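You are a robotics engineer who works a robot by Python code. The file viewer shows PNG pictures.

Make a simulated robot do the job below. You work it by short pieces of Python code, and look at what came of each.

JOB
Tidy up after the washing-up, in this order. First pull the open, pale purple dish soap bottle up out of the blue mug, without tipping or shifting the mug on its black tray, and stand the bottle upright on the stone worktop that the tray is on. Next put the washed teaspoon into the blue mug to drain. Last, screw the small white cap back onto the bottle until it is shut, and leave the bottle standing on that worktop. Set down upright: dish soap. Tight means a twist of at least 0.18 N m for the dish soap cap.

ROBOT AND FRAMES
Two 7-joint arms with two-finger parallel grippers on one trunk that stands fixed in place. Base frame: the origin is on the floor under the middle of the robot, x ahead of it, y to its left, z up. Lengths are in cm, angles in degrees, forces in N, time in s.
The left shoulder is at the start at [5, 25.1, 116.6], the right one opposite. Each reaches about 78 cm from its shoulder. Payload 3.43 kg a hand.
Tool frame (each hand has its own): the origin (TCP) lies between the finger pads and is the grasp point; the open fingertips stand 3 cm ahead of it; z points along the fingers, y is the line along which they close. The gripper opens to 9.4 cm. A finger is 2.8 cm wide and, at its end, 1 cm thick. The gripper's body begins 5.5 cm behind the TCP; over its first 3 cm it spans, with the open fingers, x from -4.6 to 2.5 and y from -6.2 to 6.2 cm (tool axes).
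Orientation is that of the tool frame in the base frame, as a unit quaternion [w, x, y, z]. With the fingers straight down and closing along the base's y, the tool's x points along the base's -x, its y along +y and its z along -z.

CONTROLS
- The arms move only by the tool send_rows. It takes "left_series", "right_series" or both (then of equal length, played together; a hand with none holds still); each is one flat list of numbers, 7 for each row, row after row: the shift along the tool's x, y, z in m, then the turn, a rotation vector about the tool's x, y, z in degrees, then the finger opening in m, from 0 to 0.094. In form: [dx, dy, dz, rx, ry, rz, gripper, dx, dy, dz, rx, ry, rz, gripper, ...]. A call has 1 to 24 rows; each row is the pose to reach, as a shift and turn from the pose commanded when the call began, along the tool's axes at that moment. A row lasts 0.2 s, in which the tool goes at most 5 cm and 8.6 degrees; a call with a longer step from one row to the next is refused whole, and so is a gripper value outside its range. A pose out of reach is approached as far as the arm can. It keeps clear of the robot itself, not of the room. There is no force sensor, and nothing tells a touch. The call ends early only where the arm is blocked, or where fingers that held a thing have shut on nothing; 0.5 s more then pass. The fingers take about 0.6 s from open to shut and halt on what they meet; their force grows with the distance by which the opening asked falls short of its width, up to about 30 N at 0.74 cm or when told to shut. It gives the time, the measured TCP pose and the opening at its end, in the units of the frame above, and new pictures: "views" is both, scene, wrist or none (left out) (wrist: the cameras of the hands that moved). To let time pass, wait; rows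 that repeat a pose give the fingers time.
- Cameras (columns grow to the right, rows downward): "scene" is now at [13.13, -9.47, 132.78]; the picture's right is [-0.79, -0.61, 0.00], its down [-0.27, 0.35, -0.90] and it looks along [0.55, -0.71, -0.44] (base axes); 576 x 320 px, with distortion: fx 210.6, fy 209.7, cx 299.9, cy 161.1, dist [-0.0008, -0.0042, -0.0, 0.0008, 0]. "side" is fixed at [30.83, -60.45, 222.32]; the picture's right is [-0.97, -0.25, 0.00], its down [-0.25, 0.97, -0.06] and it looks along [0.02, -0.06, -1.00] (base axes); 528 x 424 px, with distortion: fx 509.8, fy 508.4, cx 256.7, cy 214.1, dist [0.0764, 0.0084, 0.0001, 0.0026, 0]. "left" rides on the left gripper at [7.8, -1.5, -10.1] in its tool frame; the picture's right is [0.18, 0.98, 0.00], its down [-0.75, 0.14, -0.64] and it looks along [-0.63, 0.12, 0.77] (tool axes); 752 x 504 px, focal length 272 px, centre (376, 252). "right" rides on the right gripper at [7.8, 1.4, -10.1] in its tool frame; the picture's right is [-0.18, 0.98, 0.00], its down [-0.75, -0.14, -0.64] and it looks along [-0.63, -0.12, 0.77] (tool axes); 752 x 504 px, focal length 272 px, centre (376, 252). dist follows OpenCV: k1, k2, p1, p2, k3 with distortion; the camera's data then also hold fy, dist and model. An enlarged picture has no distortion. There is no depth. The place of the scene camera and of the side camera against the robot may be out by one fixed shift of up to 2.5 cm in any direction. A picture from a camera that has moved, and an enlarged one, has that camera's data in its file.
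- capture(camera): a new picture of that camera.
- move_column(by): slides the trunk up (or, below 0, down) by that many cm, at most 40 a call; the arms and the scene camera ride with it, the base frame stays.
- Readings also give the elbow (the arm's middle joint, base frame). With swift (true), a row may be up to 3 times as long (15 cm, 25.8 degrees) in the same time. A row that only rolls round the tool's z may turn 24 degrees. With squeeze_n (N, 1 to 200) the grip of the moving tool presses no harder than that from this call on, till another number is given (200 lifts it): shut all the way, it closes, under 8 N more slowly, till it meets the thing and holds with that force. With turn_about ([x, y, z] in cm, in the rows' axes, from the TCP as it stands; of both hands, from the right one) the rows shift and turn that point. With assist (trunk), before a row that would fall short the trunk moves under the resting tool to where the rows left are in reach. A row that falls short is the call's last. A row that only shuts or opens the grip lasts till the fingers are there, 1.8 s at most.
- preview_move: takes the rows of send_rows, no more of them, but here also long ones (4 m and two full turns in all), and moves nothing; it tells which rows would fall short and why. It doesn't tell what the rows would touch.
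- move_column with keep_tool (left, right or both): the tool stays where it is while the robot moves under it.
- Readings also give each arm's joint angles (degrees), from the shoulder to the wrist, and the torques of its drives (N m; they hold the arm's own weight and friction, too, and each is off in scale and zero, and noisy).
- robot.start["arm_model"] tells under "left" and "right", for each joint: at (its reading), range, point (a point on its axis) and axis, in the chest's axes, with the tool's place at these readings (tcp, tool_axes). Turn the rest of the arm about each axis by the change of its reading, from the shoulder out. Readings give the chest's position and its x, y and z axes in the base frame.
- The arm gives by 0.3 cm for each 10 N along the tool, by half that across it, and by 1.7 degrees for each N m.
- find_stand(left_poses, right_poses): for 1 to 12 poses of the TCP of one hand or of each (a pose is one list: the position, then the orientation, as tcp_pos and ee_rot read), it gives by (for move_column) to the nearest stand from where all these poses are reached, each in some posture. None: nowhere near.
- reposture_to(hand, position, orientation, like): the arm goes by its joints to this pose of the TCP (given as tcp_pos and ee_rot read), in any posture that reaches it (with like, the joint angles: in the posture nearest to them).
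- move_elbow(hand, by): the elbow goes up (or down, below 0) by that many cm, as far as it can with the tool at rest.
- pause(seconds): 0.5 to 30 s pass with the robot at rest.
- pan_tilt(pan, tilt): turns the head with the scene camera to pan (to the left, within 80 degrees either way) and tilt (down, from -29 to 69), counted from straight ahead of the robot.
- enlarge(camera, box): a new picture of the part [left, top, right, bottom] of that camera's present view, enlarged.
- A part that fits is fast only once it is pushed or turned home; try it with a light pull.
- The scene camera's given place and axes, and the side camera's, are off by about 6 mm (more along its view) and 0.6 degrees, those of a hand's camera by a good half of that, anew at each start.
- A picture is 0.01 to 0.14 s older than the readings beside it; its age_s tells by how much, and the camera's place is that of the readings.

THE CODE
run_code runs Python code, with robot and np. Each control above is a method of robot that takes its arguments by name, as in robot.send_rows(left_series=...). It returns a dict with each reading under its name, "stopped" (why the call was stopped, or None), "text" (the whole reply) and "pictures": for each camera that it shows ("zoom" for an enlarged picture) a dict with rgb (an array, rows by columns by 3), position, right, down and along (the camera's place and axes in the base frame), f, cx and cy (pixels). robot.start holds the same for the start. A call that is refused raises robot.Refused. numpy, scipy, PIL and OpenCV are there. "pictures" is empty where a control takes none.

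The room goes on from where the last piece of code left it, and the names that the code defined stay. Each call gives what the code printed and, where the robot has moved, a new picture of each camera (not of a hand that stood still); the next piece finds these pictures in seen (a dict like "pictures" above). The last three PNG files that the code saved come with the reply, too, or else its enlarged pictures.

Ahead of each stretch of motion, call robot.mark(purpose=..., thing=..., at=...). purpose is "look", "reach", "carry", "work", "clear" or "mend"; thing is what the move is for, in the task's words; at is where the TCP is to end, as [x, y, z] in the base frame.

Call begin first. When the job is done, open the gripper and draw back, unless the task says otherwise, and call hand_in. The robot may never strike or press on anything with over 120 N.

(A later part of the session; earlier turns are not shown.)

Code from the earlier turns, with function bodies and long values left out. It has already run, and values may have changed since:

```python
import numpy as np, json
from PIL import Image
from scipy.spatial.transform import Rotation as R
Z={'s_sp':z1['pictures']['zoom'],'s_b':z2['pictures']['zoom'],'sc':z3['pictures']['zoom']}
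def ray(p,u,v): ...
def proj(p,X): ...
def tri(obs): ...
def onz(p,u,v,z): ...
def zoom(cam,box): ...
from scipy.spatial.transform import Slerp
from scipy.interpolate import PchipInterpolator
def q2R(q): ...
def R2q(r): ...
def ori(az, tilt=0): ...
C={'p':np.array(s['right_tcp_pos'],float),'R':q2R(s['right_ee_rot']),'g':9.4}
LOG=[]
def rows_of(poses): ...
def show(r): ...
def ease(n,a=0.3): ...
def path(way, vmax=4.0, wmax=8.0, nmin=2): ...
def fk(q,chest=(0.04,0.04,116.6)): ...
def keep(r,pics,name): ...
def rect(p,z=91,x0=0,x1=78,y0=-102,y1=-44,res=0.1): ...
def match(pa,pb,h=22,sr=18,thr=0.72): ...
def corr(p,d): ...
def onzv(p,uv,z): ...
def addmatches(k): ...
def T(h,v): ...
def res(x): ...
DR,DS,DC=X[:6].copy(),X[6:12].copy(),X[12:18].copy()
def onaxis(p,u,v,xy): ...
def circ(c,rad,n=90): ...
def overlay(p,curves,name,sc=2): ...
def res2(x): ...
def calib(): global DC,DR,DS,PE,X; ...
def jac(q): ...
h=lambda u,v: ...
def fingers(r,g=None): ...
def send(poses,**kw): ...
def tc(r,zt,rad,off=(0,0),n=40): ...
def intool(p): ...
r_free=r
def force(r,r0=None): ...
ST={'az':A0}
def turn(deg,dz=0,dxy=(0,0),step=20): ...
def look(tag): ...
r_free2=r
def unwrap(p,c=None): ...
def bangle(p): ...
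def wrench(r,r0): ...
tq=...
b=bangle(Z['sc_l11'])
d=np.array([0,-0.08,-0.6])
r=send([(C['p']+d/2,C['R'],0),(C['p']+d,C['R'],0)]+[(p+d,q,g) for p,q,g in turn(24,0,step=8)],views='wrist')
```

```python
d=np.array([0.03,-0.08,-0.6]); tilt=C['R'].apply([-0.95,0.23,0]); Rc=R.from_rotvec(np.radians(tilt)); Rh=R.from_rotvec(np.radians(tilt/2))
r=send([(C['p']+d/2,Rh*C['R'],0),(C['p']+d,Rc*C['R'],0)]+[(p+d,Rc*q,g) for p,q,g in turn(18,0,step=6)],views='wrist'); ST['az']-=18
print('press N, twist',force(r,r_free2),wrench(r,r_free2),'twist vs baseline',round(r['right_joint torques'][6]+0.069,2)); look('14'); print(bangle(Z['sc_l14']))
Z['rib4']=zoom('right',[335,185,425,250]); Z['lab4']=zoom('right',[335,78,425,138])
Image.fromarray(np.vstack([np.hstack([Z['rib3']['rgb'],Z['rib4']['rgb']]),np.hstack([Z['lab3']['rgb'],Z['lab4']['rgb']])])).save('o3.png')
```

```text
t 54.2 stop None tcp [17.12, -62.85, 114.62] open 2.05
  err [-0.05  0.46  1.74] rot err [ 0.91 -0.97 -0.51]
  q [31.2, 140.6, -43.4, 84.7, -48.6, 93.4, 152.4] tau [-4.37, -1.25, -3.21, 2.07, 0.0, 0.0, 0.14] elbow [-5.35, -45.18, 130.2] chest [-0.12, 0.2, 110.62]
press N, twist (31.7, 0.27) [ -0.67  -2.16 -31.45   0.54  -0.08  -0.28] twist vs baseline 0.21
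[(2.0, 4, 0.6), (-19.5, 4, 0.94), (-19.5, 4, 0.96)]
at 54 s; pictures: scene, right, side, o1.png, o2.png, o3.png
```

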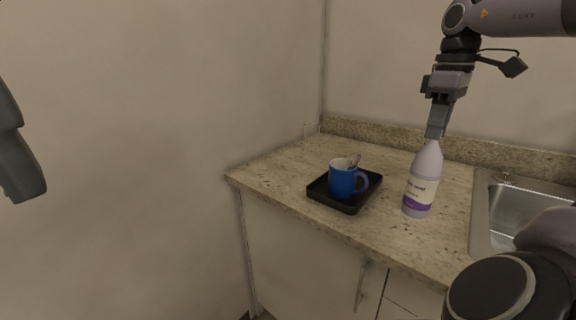

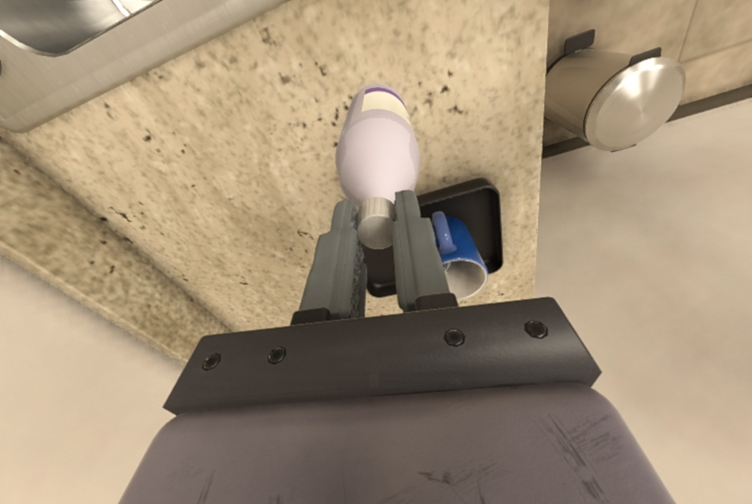

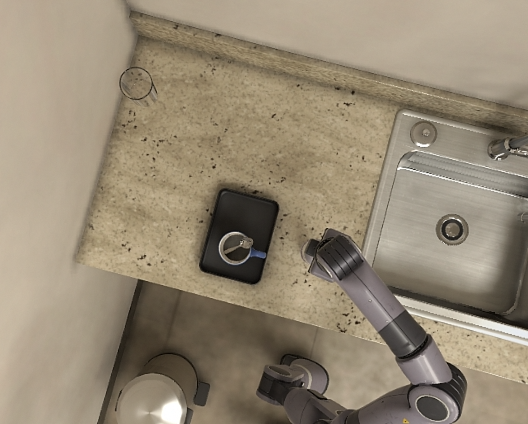

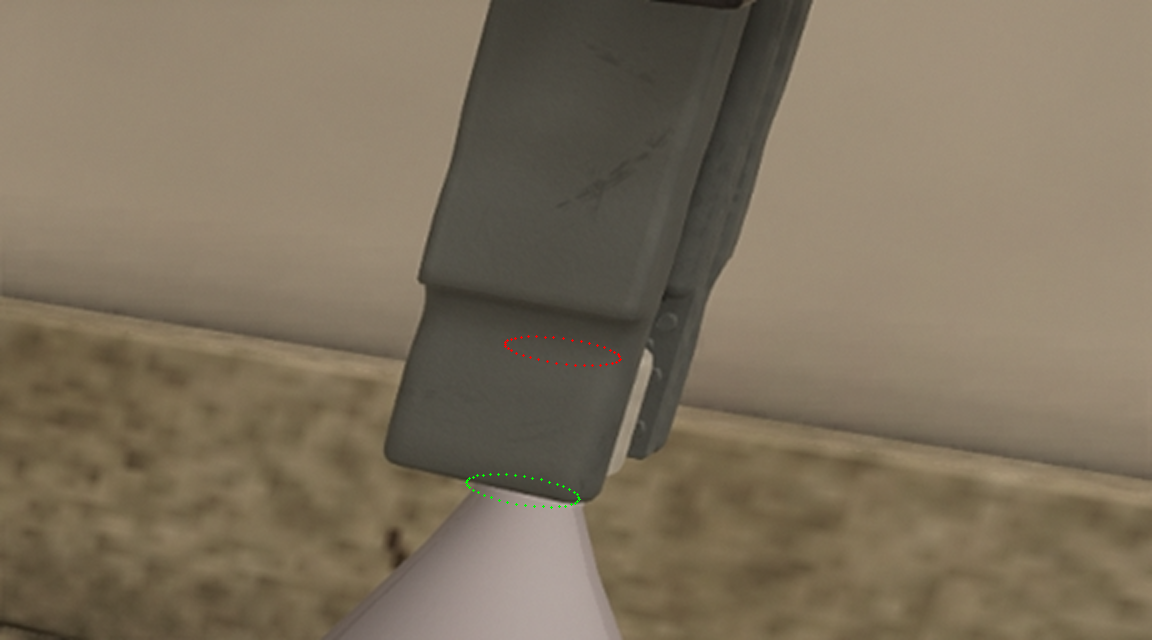

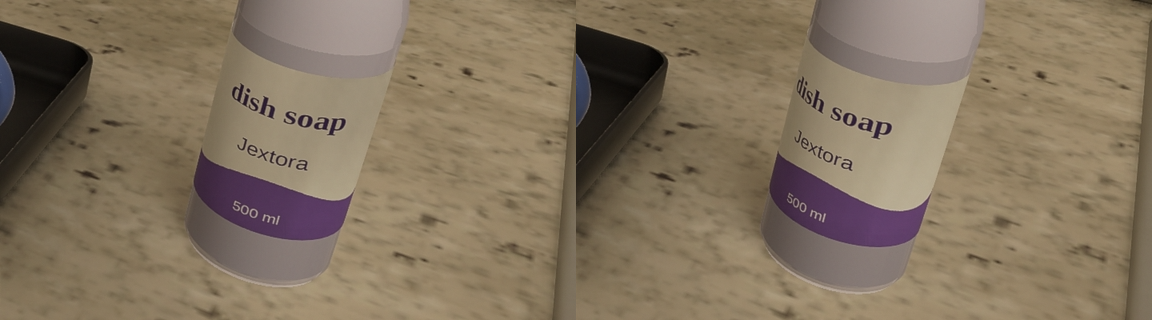

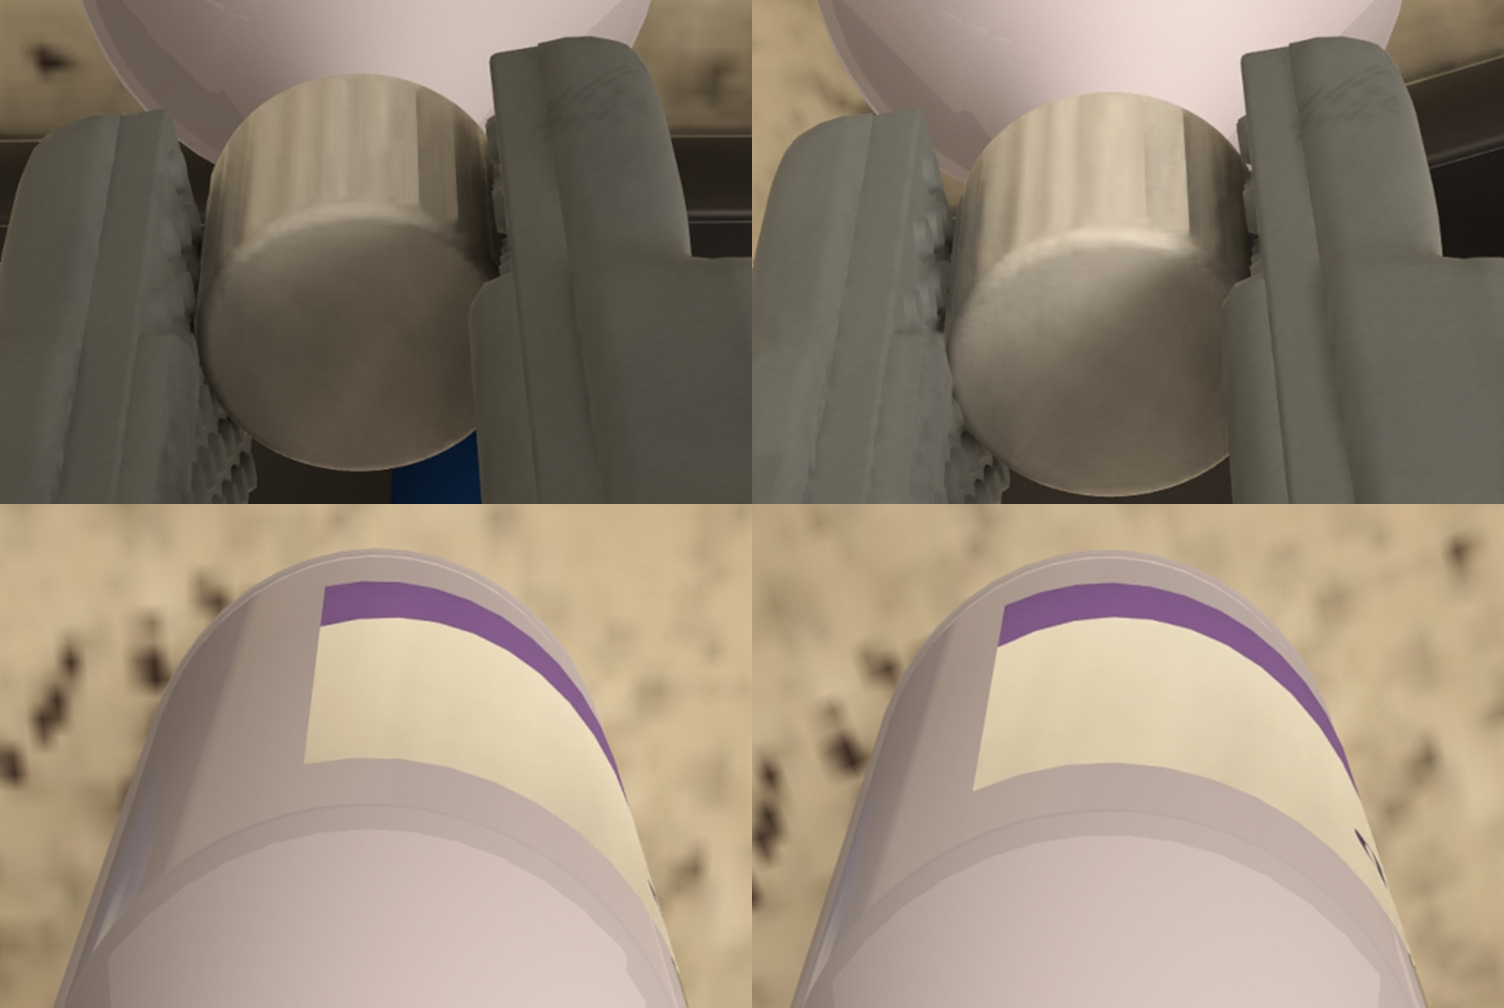

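```python
tt=[]
for i in range(3):
    rr=robot.pause(seconds=0.5); tt.append(rr['right_joint torques'][6]+0.069); print(rr['t'],rr['right_joint torques'],force(rr,r_free2))
print(np.round(tt,2),np.mean(tt))
```

```text
54.7 [-3.59, -1.24, -3.19, 2.29, -0.14, -0.11, 0.11] (31.7, 0.24)
55.2 [-4.42, -1.3, -2.85, 2.08, -0.1, -0.05, 0.05] (31.3, 0.18)
55.7 [-3.6, -1.45, -3.08, 2.29, -0.1, -0.14, 0.07] (31.8, 0.2)
[0.18 0.12 0.14] 0.14566666666666667
at 56 s; pictures: scene, side
```

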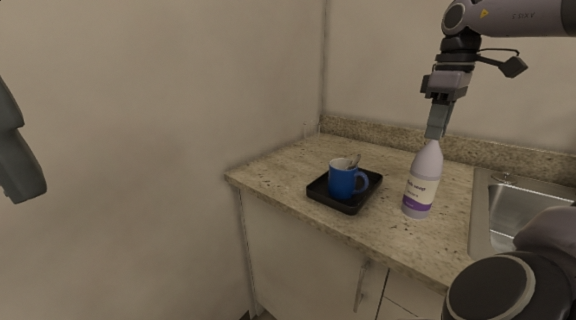

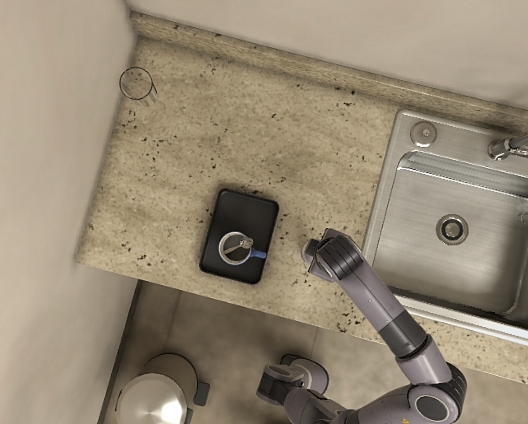

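```python
print({k:v for k,v in rr.items() if k.startswith('left')})
CL={'p':np.array(rr['left_tcp_pos'],float),'R':q2R(rr['left_ee_rot']),'g':9.4}
def rows_for(c,poses):
    out=[]
    for p,q,g in poses: out+=list(c['R'].inv().apply(np.array(p)-c['p'])/100)+list((c['R'].inv()*q).as_rotvec(degrees=True))+[float(np.clip(g/100,0,0.094))]
    return [float(v) for v in out]
def path_n(c,way,u,n):
    W=[(c['p'],c['R'],c['g'])]+[(np.array(p,float),q,g) for p,q,g in way]; u=np.r_[0,u]
    fp=PchipInterpolator(u,np.array([w[0] for w in W])); fr=Slerp(u,R.concatenate([w[1] for w in W]))
    ps=[(fp(x),fr(x),float(np.interp(x,u,[w[2] for w in W]))) for x in np.clip(ease(n,0.2),0,1)]
    al=[W[0]]+ps
    print('max step',max(np.linalg.norm(b[0]-a[0]) for a,b in zip(al,al[1:])).round(2),max(np.degrees((a[1].inv()*b[1]).magnitude()) for a,b in zip(al,al[1:])).round(2))
    return ps
HB=np.array([27,-30,118.0]); AH=-90; RL=ori(-90,80); PL=np.array([27,-29.5,102.0])
n=22
pr=path_n(C,[([17.15,-63.1,117],ori(ST['az']),0),([26.6,-37,118],ori(AH-14),0),(HB,ori(AH),0)],[0.14,0.82,1],n)
pl=path_n(CL,[([27,-24,103.3],ori(-92,78),9.4),(PL,RL,9.4)],[0.82,1],n)
print(robot.preview_move(right_series=rows_for(C,pr),left_series=rows_for(CL,pl))['text'])
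for (a,qa,_),(b,qb,_) in zip(pr,pl): print(a.round(1),b.round(1),(b+qb.apply([7.8,-1.5,-10.1])).round(1))
```

```text
{'left_tcp_pos': [27.54, -3.65, 124.5], 'left_ee_rot': [0.001, 0.0, 1.0, -0.002], 'left_opening': 9.41, 'left_joint angles': [130.1, -3.2, -68.5, 72.9, -53.2, 115.2, -87.5], 'left_joint torques': [8.78, 4.13, 3.91, -2.56, 0.04, -0.01, -0.06], 'left_elbow': [27.09, 21.85, 130.07]}
max step 2.95 6.88
max step 2.32 7.51
every row is in reach
[ 17.2 -63.3 113.2] [ 27.5  -3.8 124.1] [ 19.9  -5.3 134.3]
[ 17.2 -63.3 113.9] [ 27.5  -4.2 123.3] [ 20.1  -5.7 133.8]
[ 17.2 -63.3 115.3] [ 27.5  -5.  121.9] [ 20.7  -6.3 132.7]
[ 17.2 -63.2 116.7] [ 27.4  -6.1 120. ] [ 21.4  -7.2 131.3]
[ 17.2 -62.9 117.1] [ 27.4  -7.3 118. ] [ 22.3  -8.1 129.8]
[ 17.5 -62.2 117.3] [ 27.3  -8.5 116.2] [ 23.2  -8.9 128.3]
[ 18.1 -60.9 117.4] [ 27.2  -9.8 114.4] [ 24.   -9.7 126.8]
[ 18.9 -59.2 117.5] [ 27.2 -11.2 112.8] [ 24.8 -10.4 125.4]
[ 19.8 -57.1 117.7] [ 27.2 -12.5 111.2] [ 25.6 -11.  123.9]
[ 20.9 -54.8 117.7] [ 27.1 -13.9 109.8] [ 26.3 -11.6 122.5]
[ 22.  -52.2 117.8] [ 27.1 -15.3 108.5] [ 26.9 -12.2 121. ]
[ 23.1 -49.5 117.9] [ 27.1 -16.8 107.4] [ 27.5 -12.8 119.6]
[ 24.1 -46.7 117.9] [ 27.  -18.2 106.3] [ 28.  -13.4 118.1]
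[ 25. -44. 118.] [ 27.  -19.7 105.3] [ 28.3 -14.  116.8]
[ 25.8 -41.3 118. ] [ 27.  -21.2 104.5] [ 28.6 -14.6 115.4]
[ 26.4 -38.8 118. ] [ 27.  -22.7 103.8] [ 28.7 -15.2 114.1]
[ 26.6 -36.6 118. ] [ 27.  -24.3 103.2] [ 28.8 -16.1 112.9]
[ 26.8 -34.5 118. ] [ 27.  -25.9 102.7] [ 28.7 -17.6 112.3]
[ 26.9 -32.5 118. ] [ 27.  -27.4 102.3] [ 28.6 -19.  111.9]
[ 27.  -31.1 118. ] [ 27.  -28.6 102.1] [ 28.5 -20.1 111.6]
[ 27.  -30.4 118. ] [ 27.  -29.2 102. ] [ 28.5 -20.6 111.5]
[ 27. -30. 118.] [ 27.  -29.5 102. ] [ 28.5 -20.9 111.4]
at 56 s; pictures: scene, side
```

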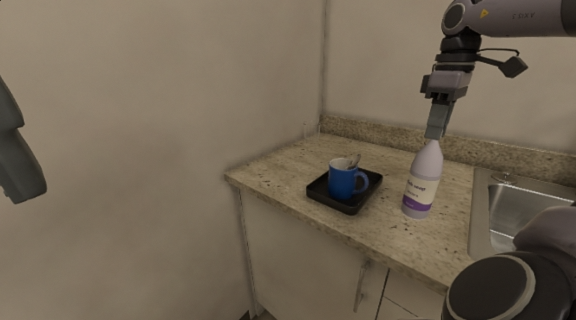

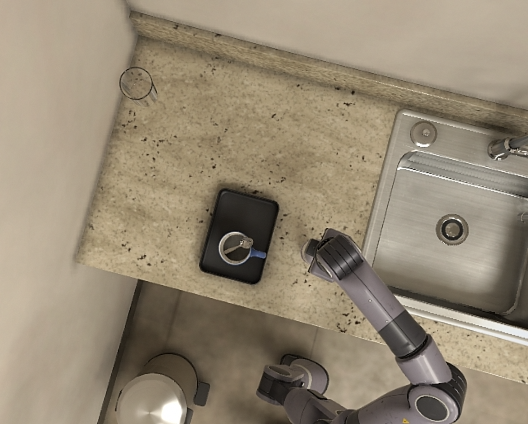

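```python
robot.mark(purpose='carry',thing='dish soap bottle',at=[27,-30,118])
r_set=r
r=send(path([([17.1,-62.98,114.7],ori(ST['az']),0),([17.1,-62.95,117],ori(ST['az']),0)],vmax=1.2),views='wrist')
print(force(r,r_free2)); look('15')
```

```text
t 57.1 stop None tcp [17.23, -62.7, 117.0] open 2.05
  err [0.13 0.25 0.  ] rot err [-0.12 -0.11  0.29]
  q [28.7, 142.1, -40.5, 81.3, -46.6, 96.9, 152.1] tau [1.04, 10.18, 5.51, -3.74, -0.09, 0.07, -0.09] elbow [-4.4, -44.56, 131.08] chest [0.14, 0.02, 110.6]
(-3.5, 0.04)
at 57 s; pictures: scene, right, left, side, o1.png, o2.png, o3.png
```

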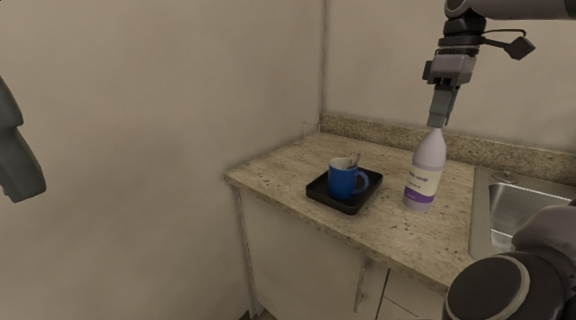

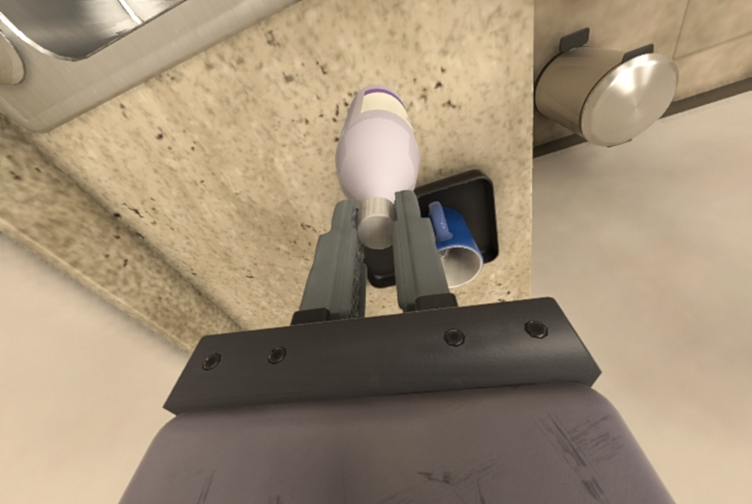

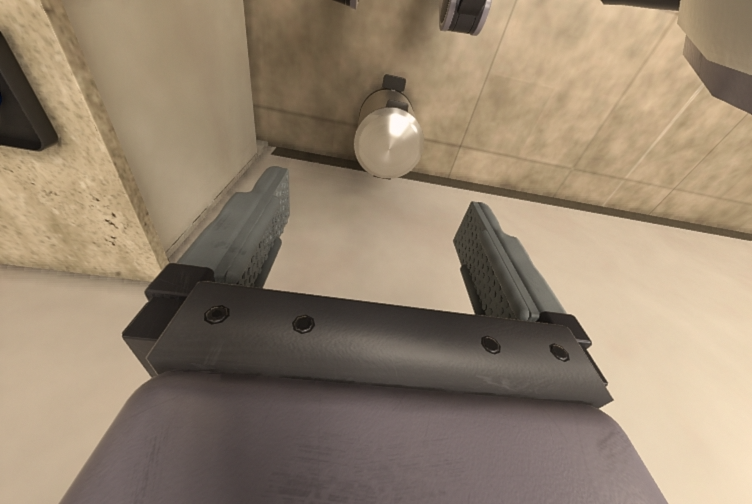

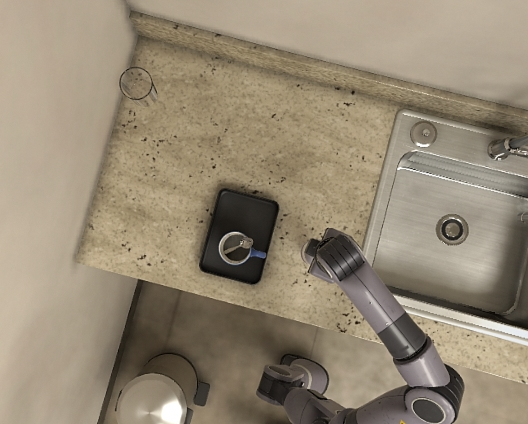

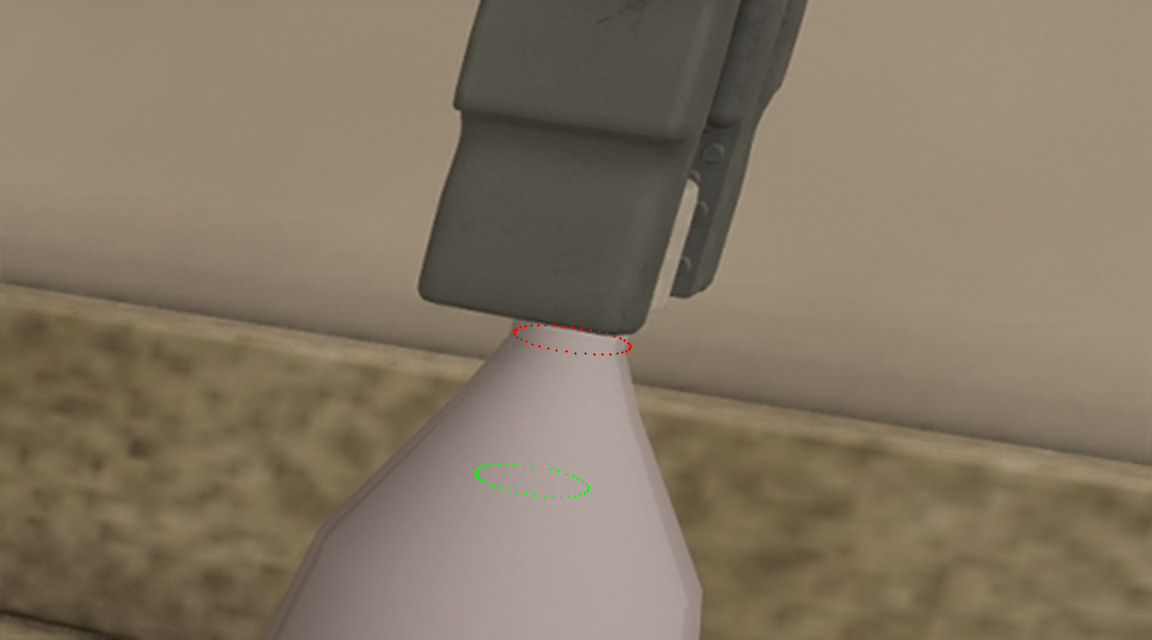

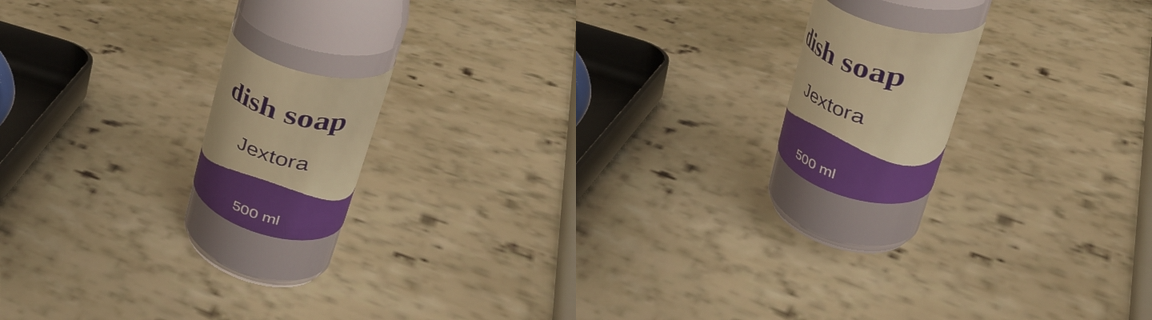

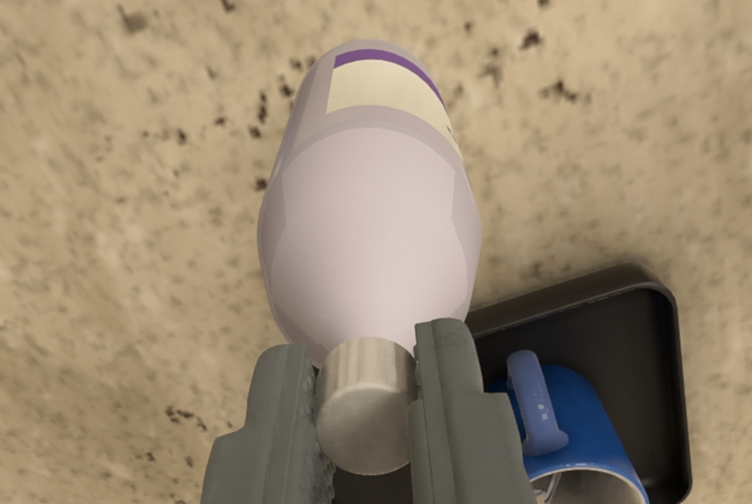

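```python
CL={'p':np.array([27.58,-4.0,124.52]),'R':ori(180),'g':9.4}; print(r['left_tcp_pos'],r['left_ee_rot'])
def showL(r):
    print('  L tcp',r['left_tcp_pos'],'open',r['left_opening'],'err',(np.array(r['left_tcp_pos'])-CL['p']).round(2),(CL['R'].inv()*q2R(r['left_ee_rot'])).as_rotvec(degrees=True).round(2))
    print('  L q',r['left_joint angles'],'tau',r['left_joint torques'],'elbow',r['left_elbow'])
def send2(pr,pl,**kw):
    a={}
    if pr: a['right_series']=rows_for(C,pr)
    if pl: a['left_series']=rows_for(CL,pl)
    pv=robot.preview_move(**a)['text']; assert 'every row is in reach' in pv, pv
    r=robot.send_rows(**a,**kw)
    for c,ps in ((C,pr),(CL,pl)):
        if ps: c['p'],c['R'],c['g']=np.array(ps[-1][0],float),ps[-1][1],ps[-1][2]
    LOG.append(r); show(r); showL(r)
    if r['stopped'] or 'out of reach' in r['text']: print(r['text']); raise RuntimeError('short')
    return r
n=20
pr=path_n(C,[([26.6,-37,118],ori(AH-20),0),(HB,ori(AH),0)],[0.79,1],n)
pl=path_n(CL,[([27,-24,103.3],ori(-92,78),9.4),(PL,RL,9.4)],[0.82,1],n)
r=send2(pr,pl,views='wrist')
print([l for l in r['text'].split('\n') if 'allow' in l])
```

```text
[27.57, -4.03, 124.65] [0.0, -0.001, 1.0, 0.0]
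max step 2.23 6.05
max step 2.5 8.27
t 62.4 stop None tcp [27.24, -30.02, 117.75] open 2.05
  err [ 0.24 -0.02 -0.25] rot err [ 0.08  0.08 -0.  ]
  q [8.8, 134.3, 26.4, 115.5, -34.9, 96.3, 126.3] tau [5.02, 4.25, 4.17, -4.55, -0.12, 0.0, -0.05] elbow [3.54, -45.75, 132.19] chest [0.14, 0.03, 110.56]
  L tcp [26.97, -29.58, 102.09] open 9.41 err [-0.03 -0.08  0.09] [-0.3  -0.15 -0.15]
  L q [95.4, -13.4, -103.4, 95.1, -10.0, -17.3, -71.9] tau [9.66, 0.51, 6.72, -0.78, -0.28, -0.31, -0.01] elbow [33.52, 15.94, 112.73]
["left joints allow a turn about the tool's z of: [60.0, -160.0]", "right joints allow a turn about the tool's z of: [50.0, -320.0]"]
at 62 s; pictures: scene, right, left, side
```

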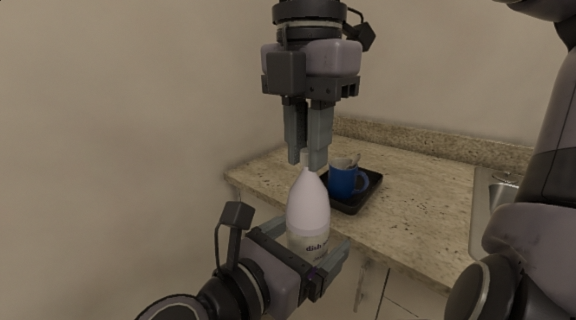

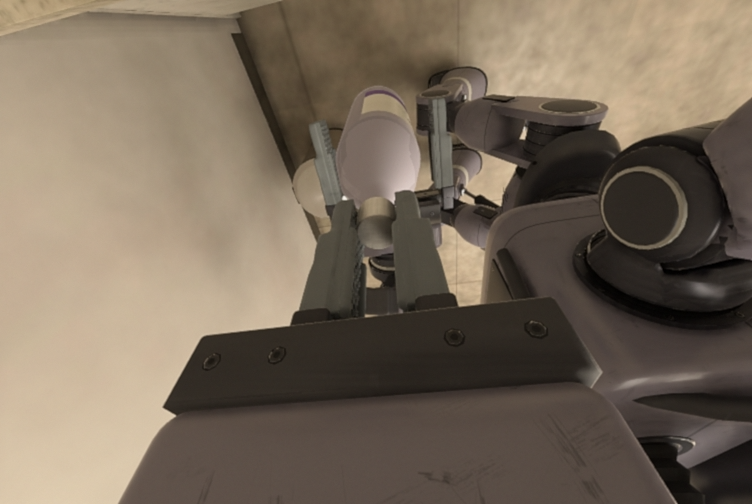

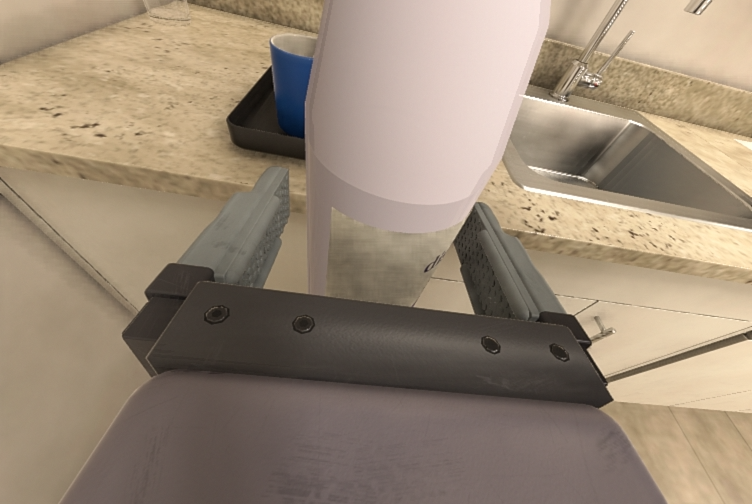

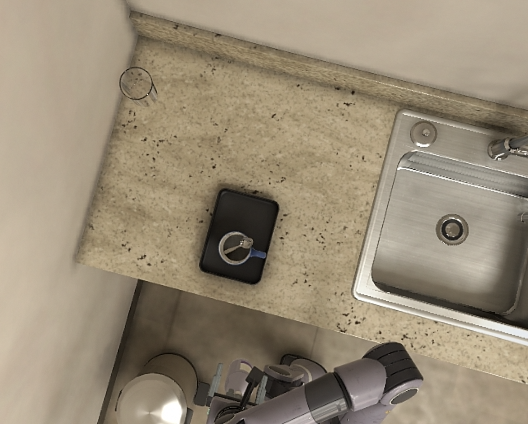

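```python
Z['r_h']=zoom('right',[290,75,470,195]); Z['l_h']=zoom('left',[250,140,510,315])
def fingersL(r):
    g=r['left_opening']; Rm=q2R(r['left_ee_rot']); t=np.linspace(-1,1,15); o=[]
    for sg in (-1,1): o+= [[1.4*a,sg*g/2,3] for a in t]+[[1.4*b,sg*g/2,3*a] for a in t for b in (-1,1)]
    return np.array(r['left_tcp_pos'])+Rm.apply(o)
cs=[fingersL(r),tc(r,10.3,3.22,(0.12,0),70),tc(r,11.65,3.22,(0.12,0),70),tc(r,20.5,3.22,(0.12,0),70)]
overlay(corr(Z['r_h'],DR),cs,'o1.png',2); overlay(Z['l_h'],cs,'o2.png',2)
```

```text
at 62 s; pictures: o1.png, o2.png
```

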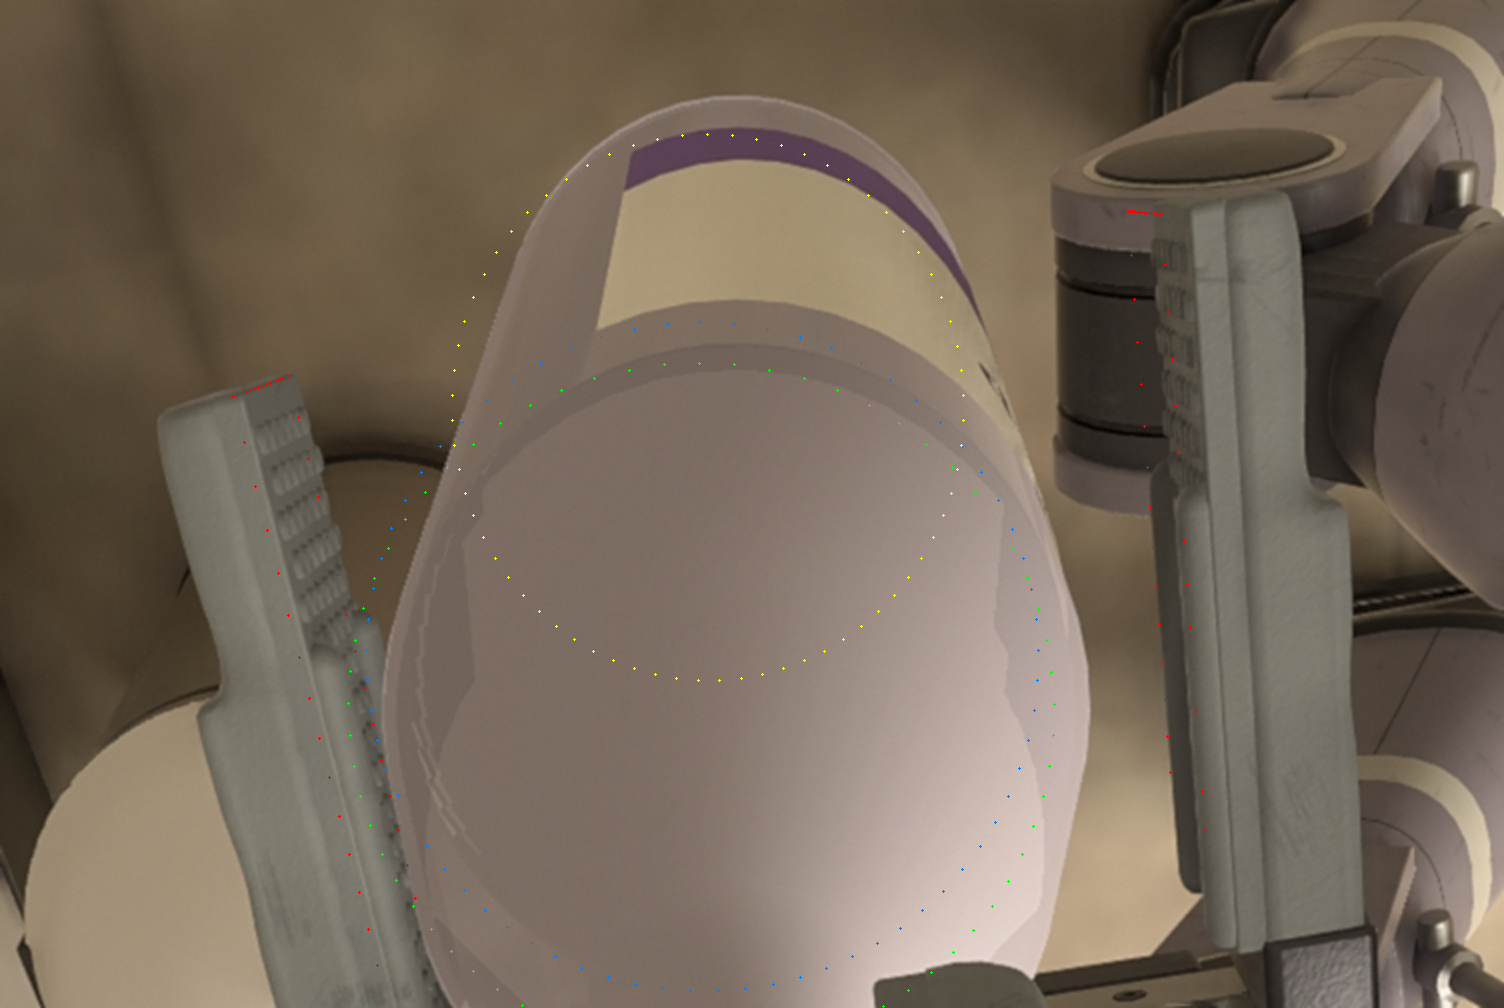

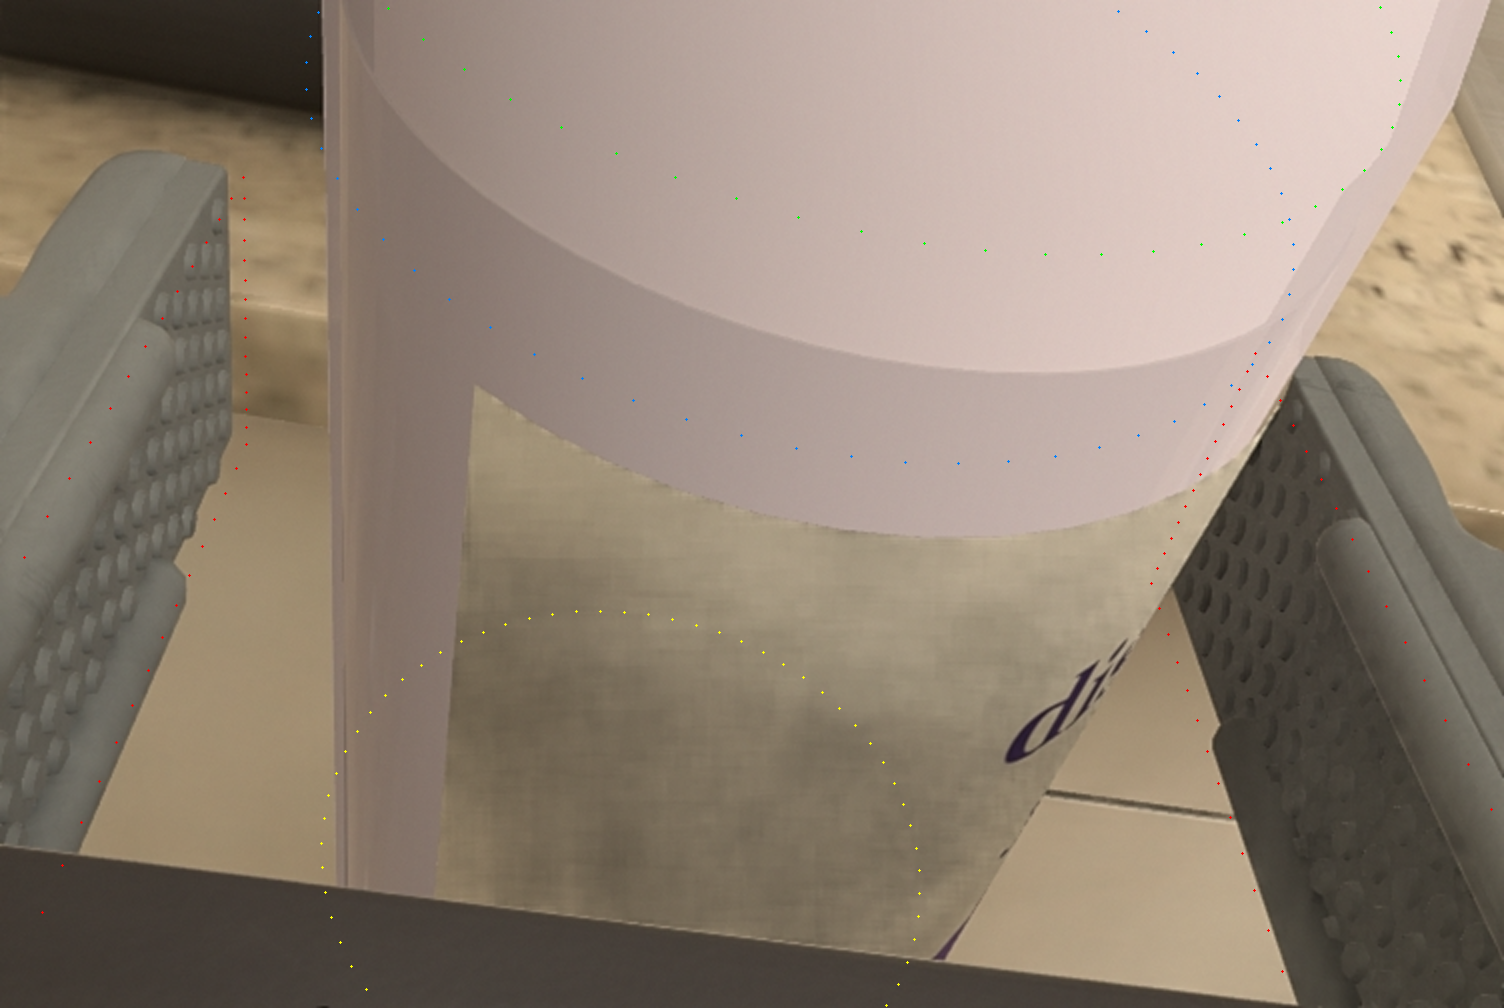

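```python
robot.mark(purpose='reach',thing='dish soap bottle',at=[27.15,-29.5,102])
pL=CL['p']+[0.15,0,0]
r=send2(None,[(pL,RL,7.5),(pL,RL,0)],squeeze_n=18); r_hold=r
assert 5.8<r['left_opening']<6.9
Z['rib5']=zoom('right',[335,185,425,250]); Z['lab5']=zoom('right',[335,78,425,138]); Z['l_5']=zoom('left',[250,140,510,315])
robot.mark(purpose='work',thing='small white cap',at=[27,-30,118])
ST['az']=AH
r=send2(turn(8,0,step=3),None); ST['az']-=8
print('twist vs baseline',round(r['right_joint torques'][6]+0.069,2))
Z['rib6']=zoom('right',[335,185,425,250]); Z['lab6']=zoom('right',[335,78,425,138]); Z['l_6']=zoom('left',[250,140,510,315])
Image.fromarray(np.vstack([np.hstack([Z[a+'5']['rgb'],Z[a+'6']['rgb']]) for a in ('rib','lab','l_')])).save('o3.png')
```

```text
t 63.8 stop None tcp [27.25, -30.04, 117.74] open 2.05
  err [ 0.25 -0.04 -0.26] rot err [ 0.08  0.08 -0.  ]
  q [8.8, 134.3, 26.3, 115.5, -34.9, 96.3, 126.2] tau [4.98, 4.59, 4.46, -4.73, 0.0, 0.1, -0.08] elbow [3.54, -45.75, 132.19] chest [0.14, 0.03, 110.56]
  L tcp [27.19, -29.64, 102.28] open 6.74 err [ 0.04 -0.14  0.28] [-0.27  0.19  0.2 ]
  L q [94.9, -13.4, -103.1, 94.6, -10.7, -17.0, -72.2] tau [9.32, 0.38, 6.84, -1.18, -0.3, -0.28, -0.03] elbow [33.57, 16.02, 112.4]
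t 65.1 stop None tcp [27.25, -30.02, 117.77] open 2.05
  err [ 0.23 -0.02 -0.23] rot err [ 0.1   0.24 -0.62]
  q [9.9, 136.1, 24.3, 115.4, -33.8, 95.2, 132.0] tau [5.66, 4.17, 4.79, -5.39, 0.28, 0.01, 0.2] elbow [2.9, -45.31, 132.31] chest [0.14, 0.04, 110.56]
  L tcp [27.06, -29.62, 102.09] open 6.59 err [-0.09 -0.12  0.09] [-0.51  0.31  0.1 ]
  L q [94.5, -13.1, -102.9, 94.6, -11.0, -16.4, -72.2] tau [9.14, 0.74, 5.69, -0.93, -0.13, -0.51, -0.01] elbow [33.65, 16.69, 112.43]
twist vs baseline 0.27
at 65 s; pictures: scene, right, left, side, o3.png
```

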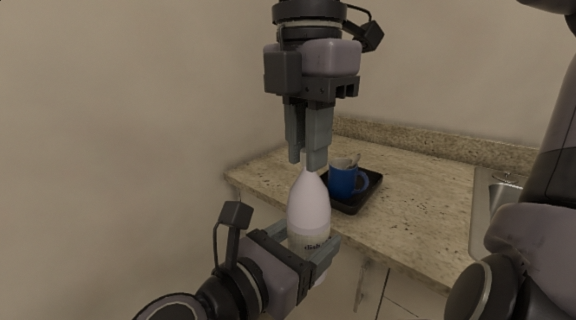

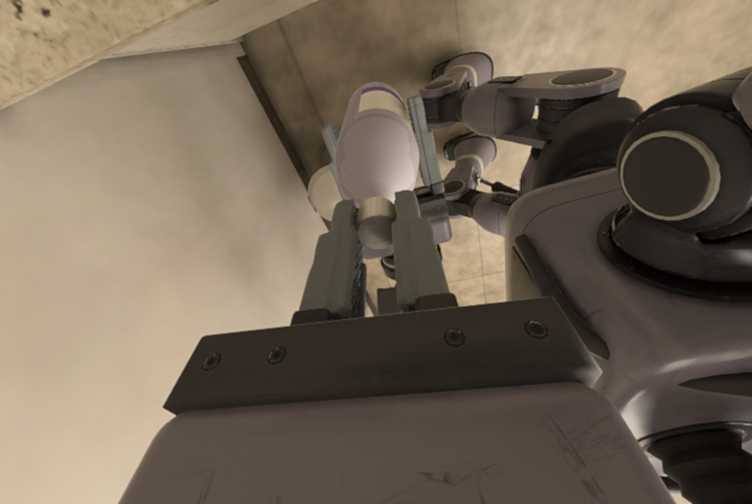

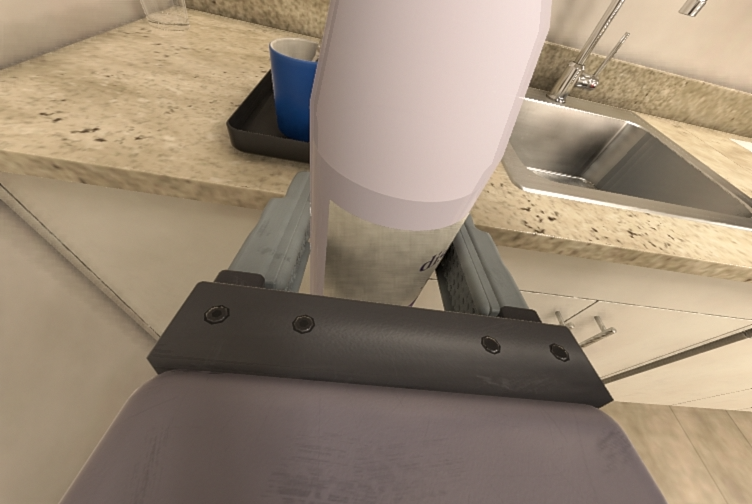

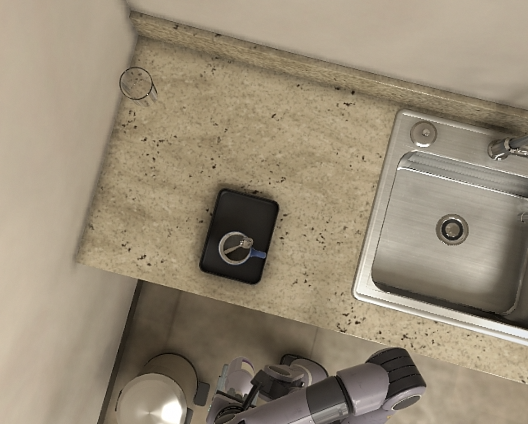

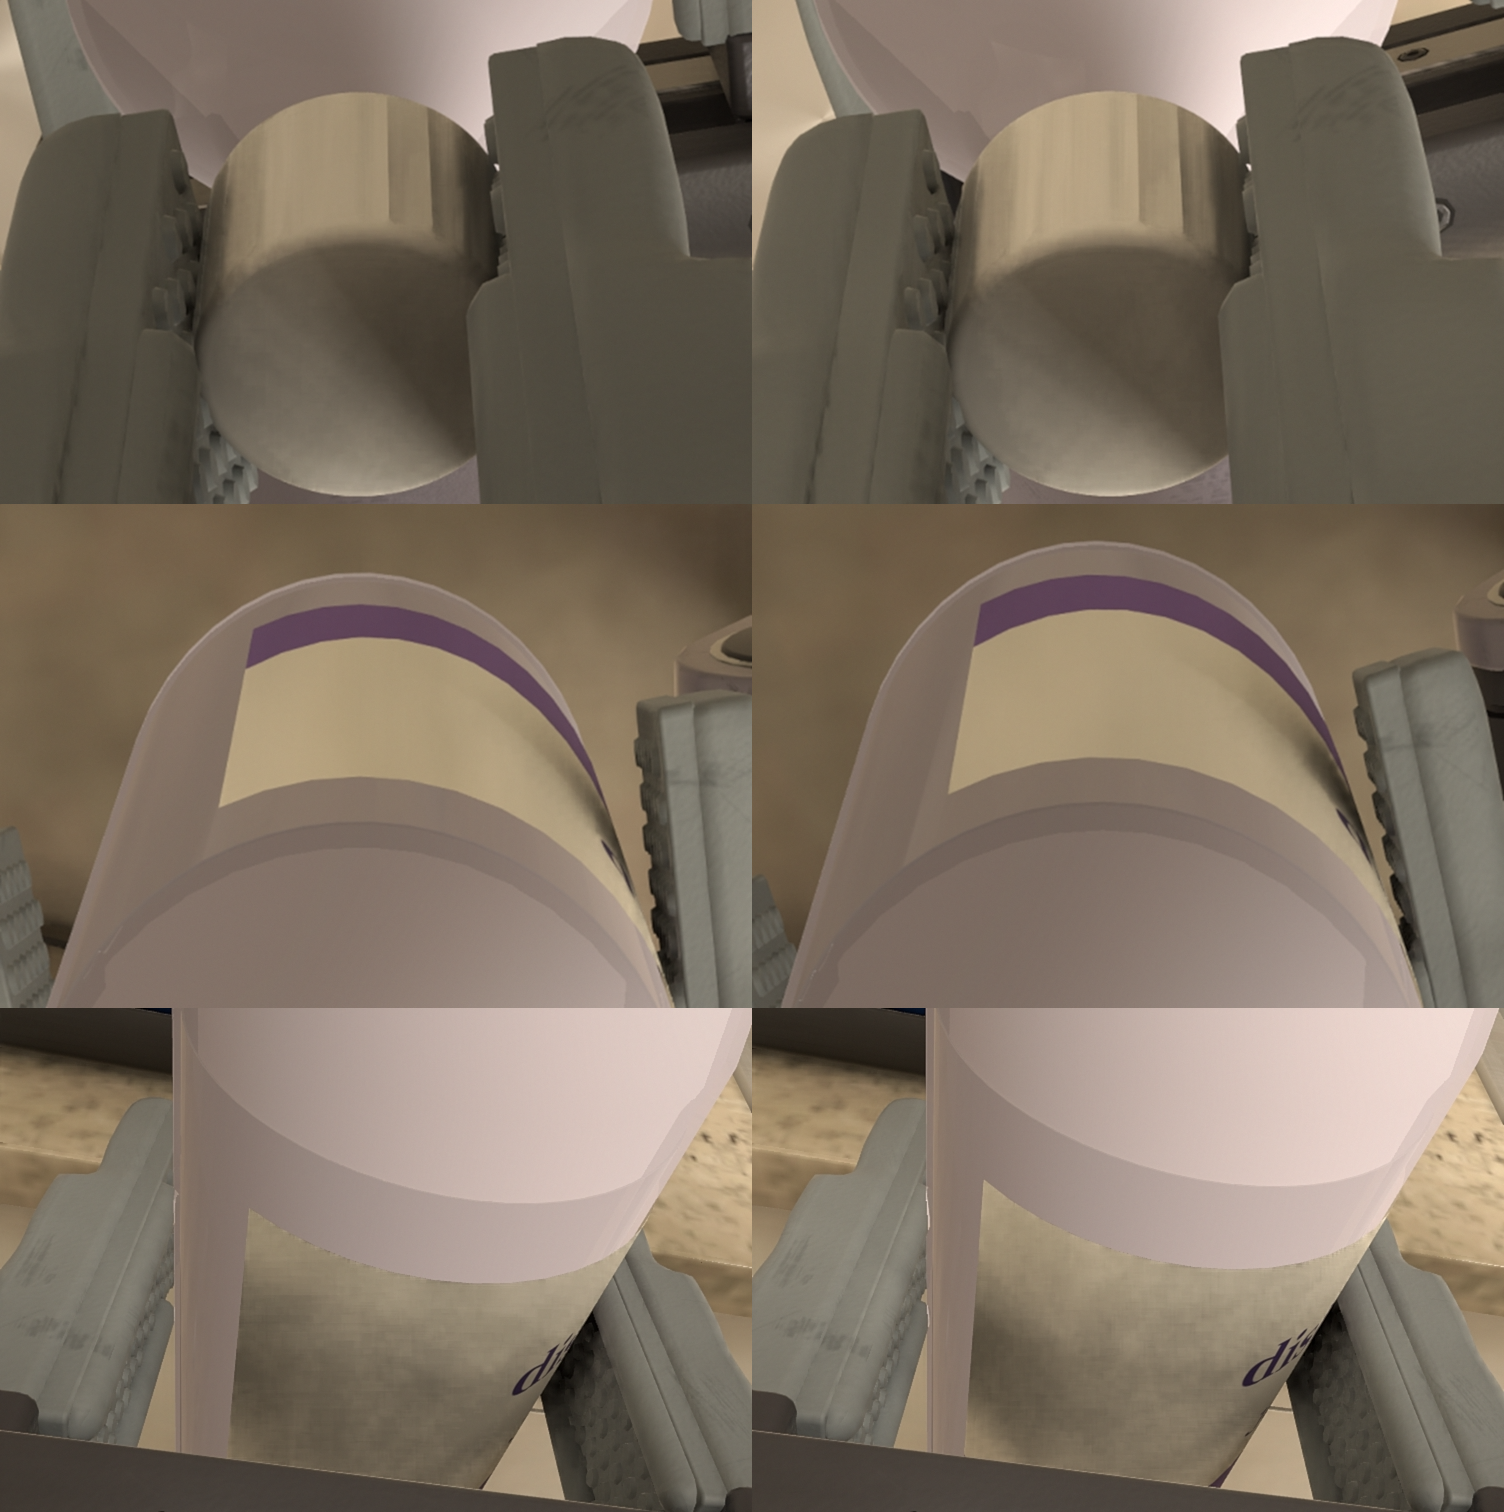

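```python
r=send2(turn(6,0,step=3),None); ST['az']-=6
print('twist vs baseline',round(r['right_joint torques'][6]+0.069,2))
Z['rib7']=zoom('right',[335,185,425,250]); Z['lab7']=zoom('right',[335,78,425,138]); Z['l_7']=zoom('left',[250,140,510,315])
Image.fromarray(np.vstack([np.hstack([Z[a+'6']['rgb'],Z[a+'7']['rgb']]) for a in ('rib','lab','l_')])).save('o3.png')
```

```text
t 66.0 stop None tcp [27.19, -29.87, 117.97] open 2.05
  err [ 0.16  0.13 -0.03] rot err [-0.12  0.34 -0.76]
  q [10.0, 136.8, 23.9, 115.2, -33.4, 95.1, 137.4] tau [5.06, 5.0, 4.87, -6.06, 0.2, -0.08, 0.25] elbow [2.96, -45.05, 132.53] chest [0.05, -0.04, 110.52]
  L tcp [27.1, -29.65, 102.27] open 6.59 err [-0.05 -0.15  0.27] [-0.64  0.42 -0.12]
  L q [94.5, -13.0, -102.8, 94.5, -11.0, -16.2, -72.1] tau [9.75, 0.98, 4.97, -0.36, -0.02, -0.5, -0.09] elbow [33.32, 16.41, 111.99]
twist vs baseline 0.32
at 66 s; pictures: scene, right, side, o3.png
```

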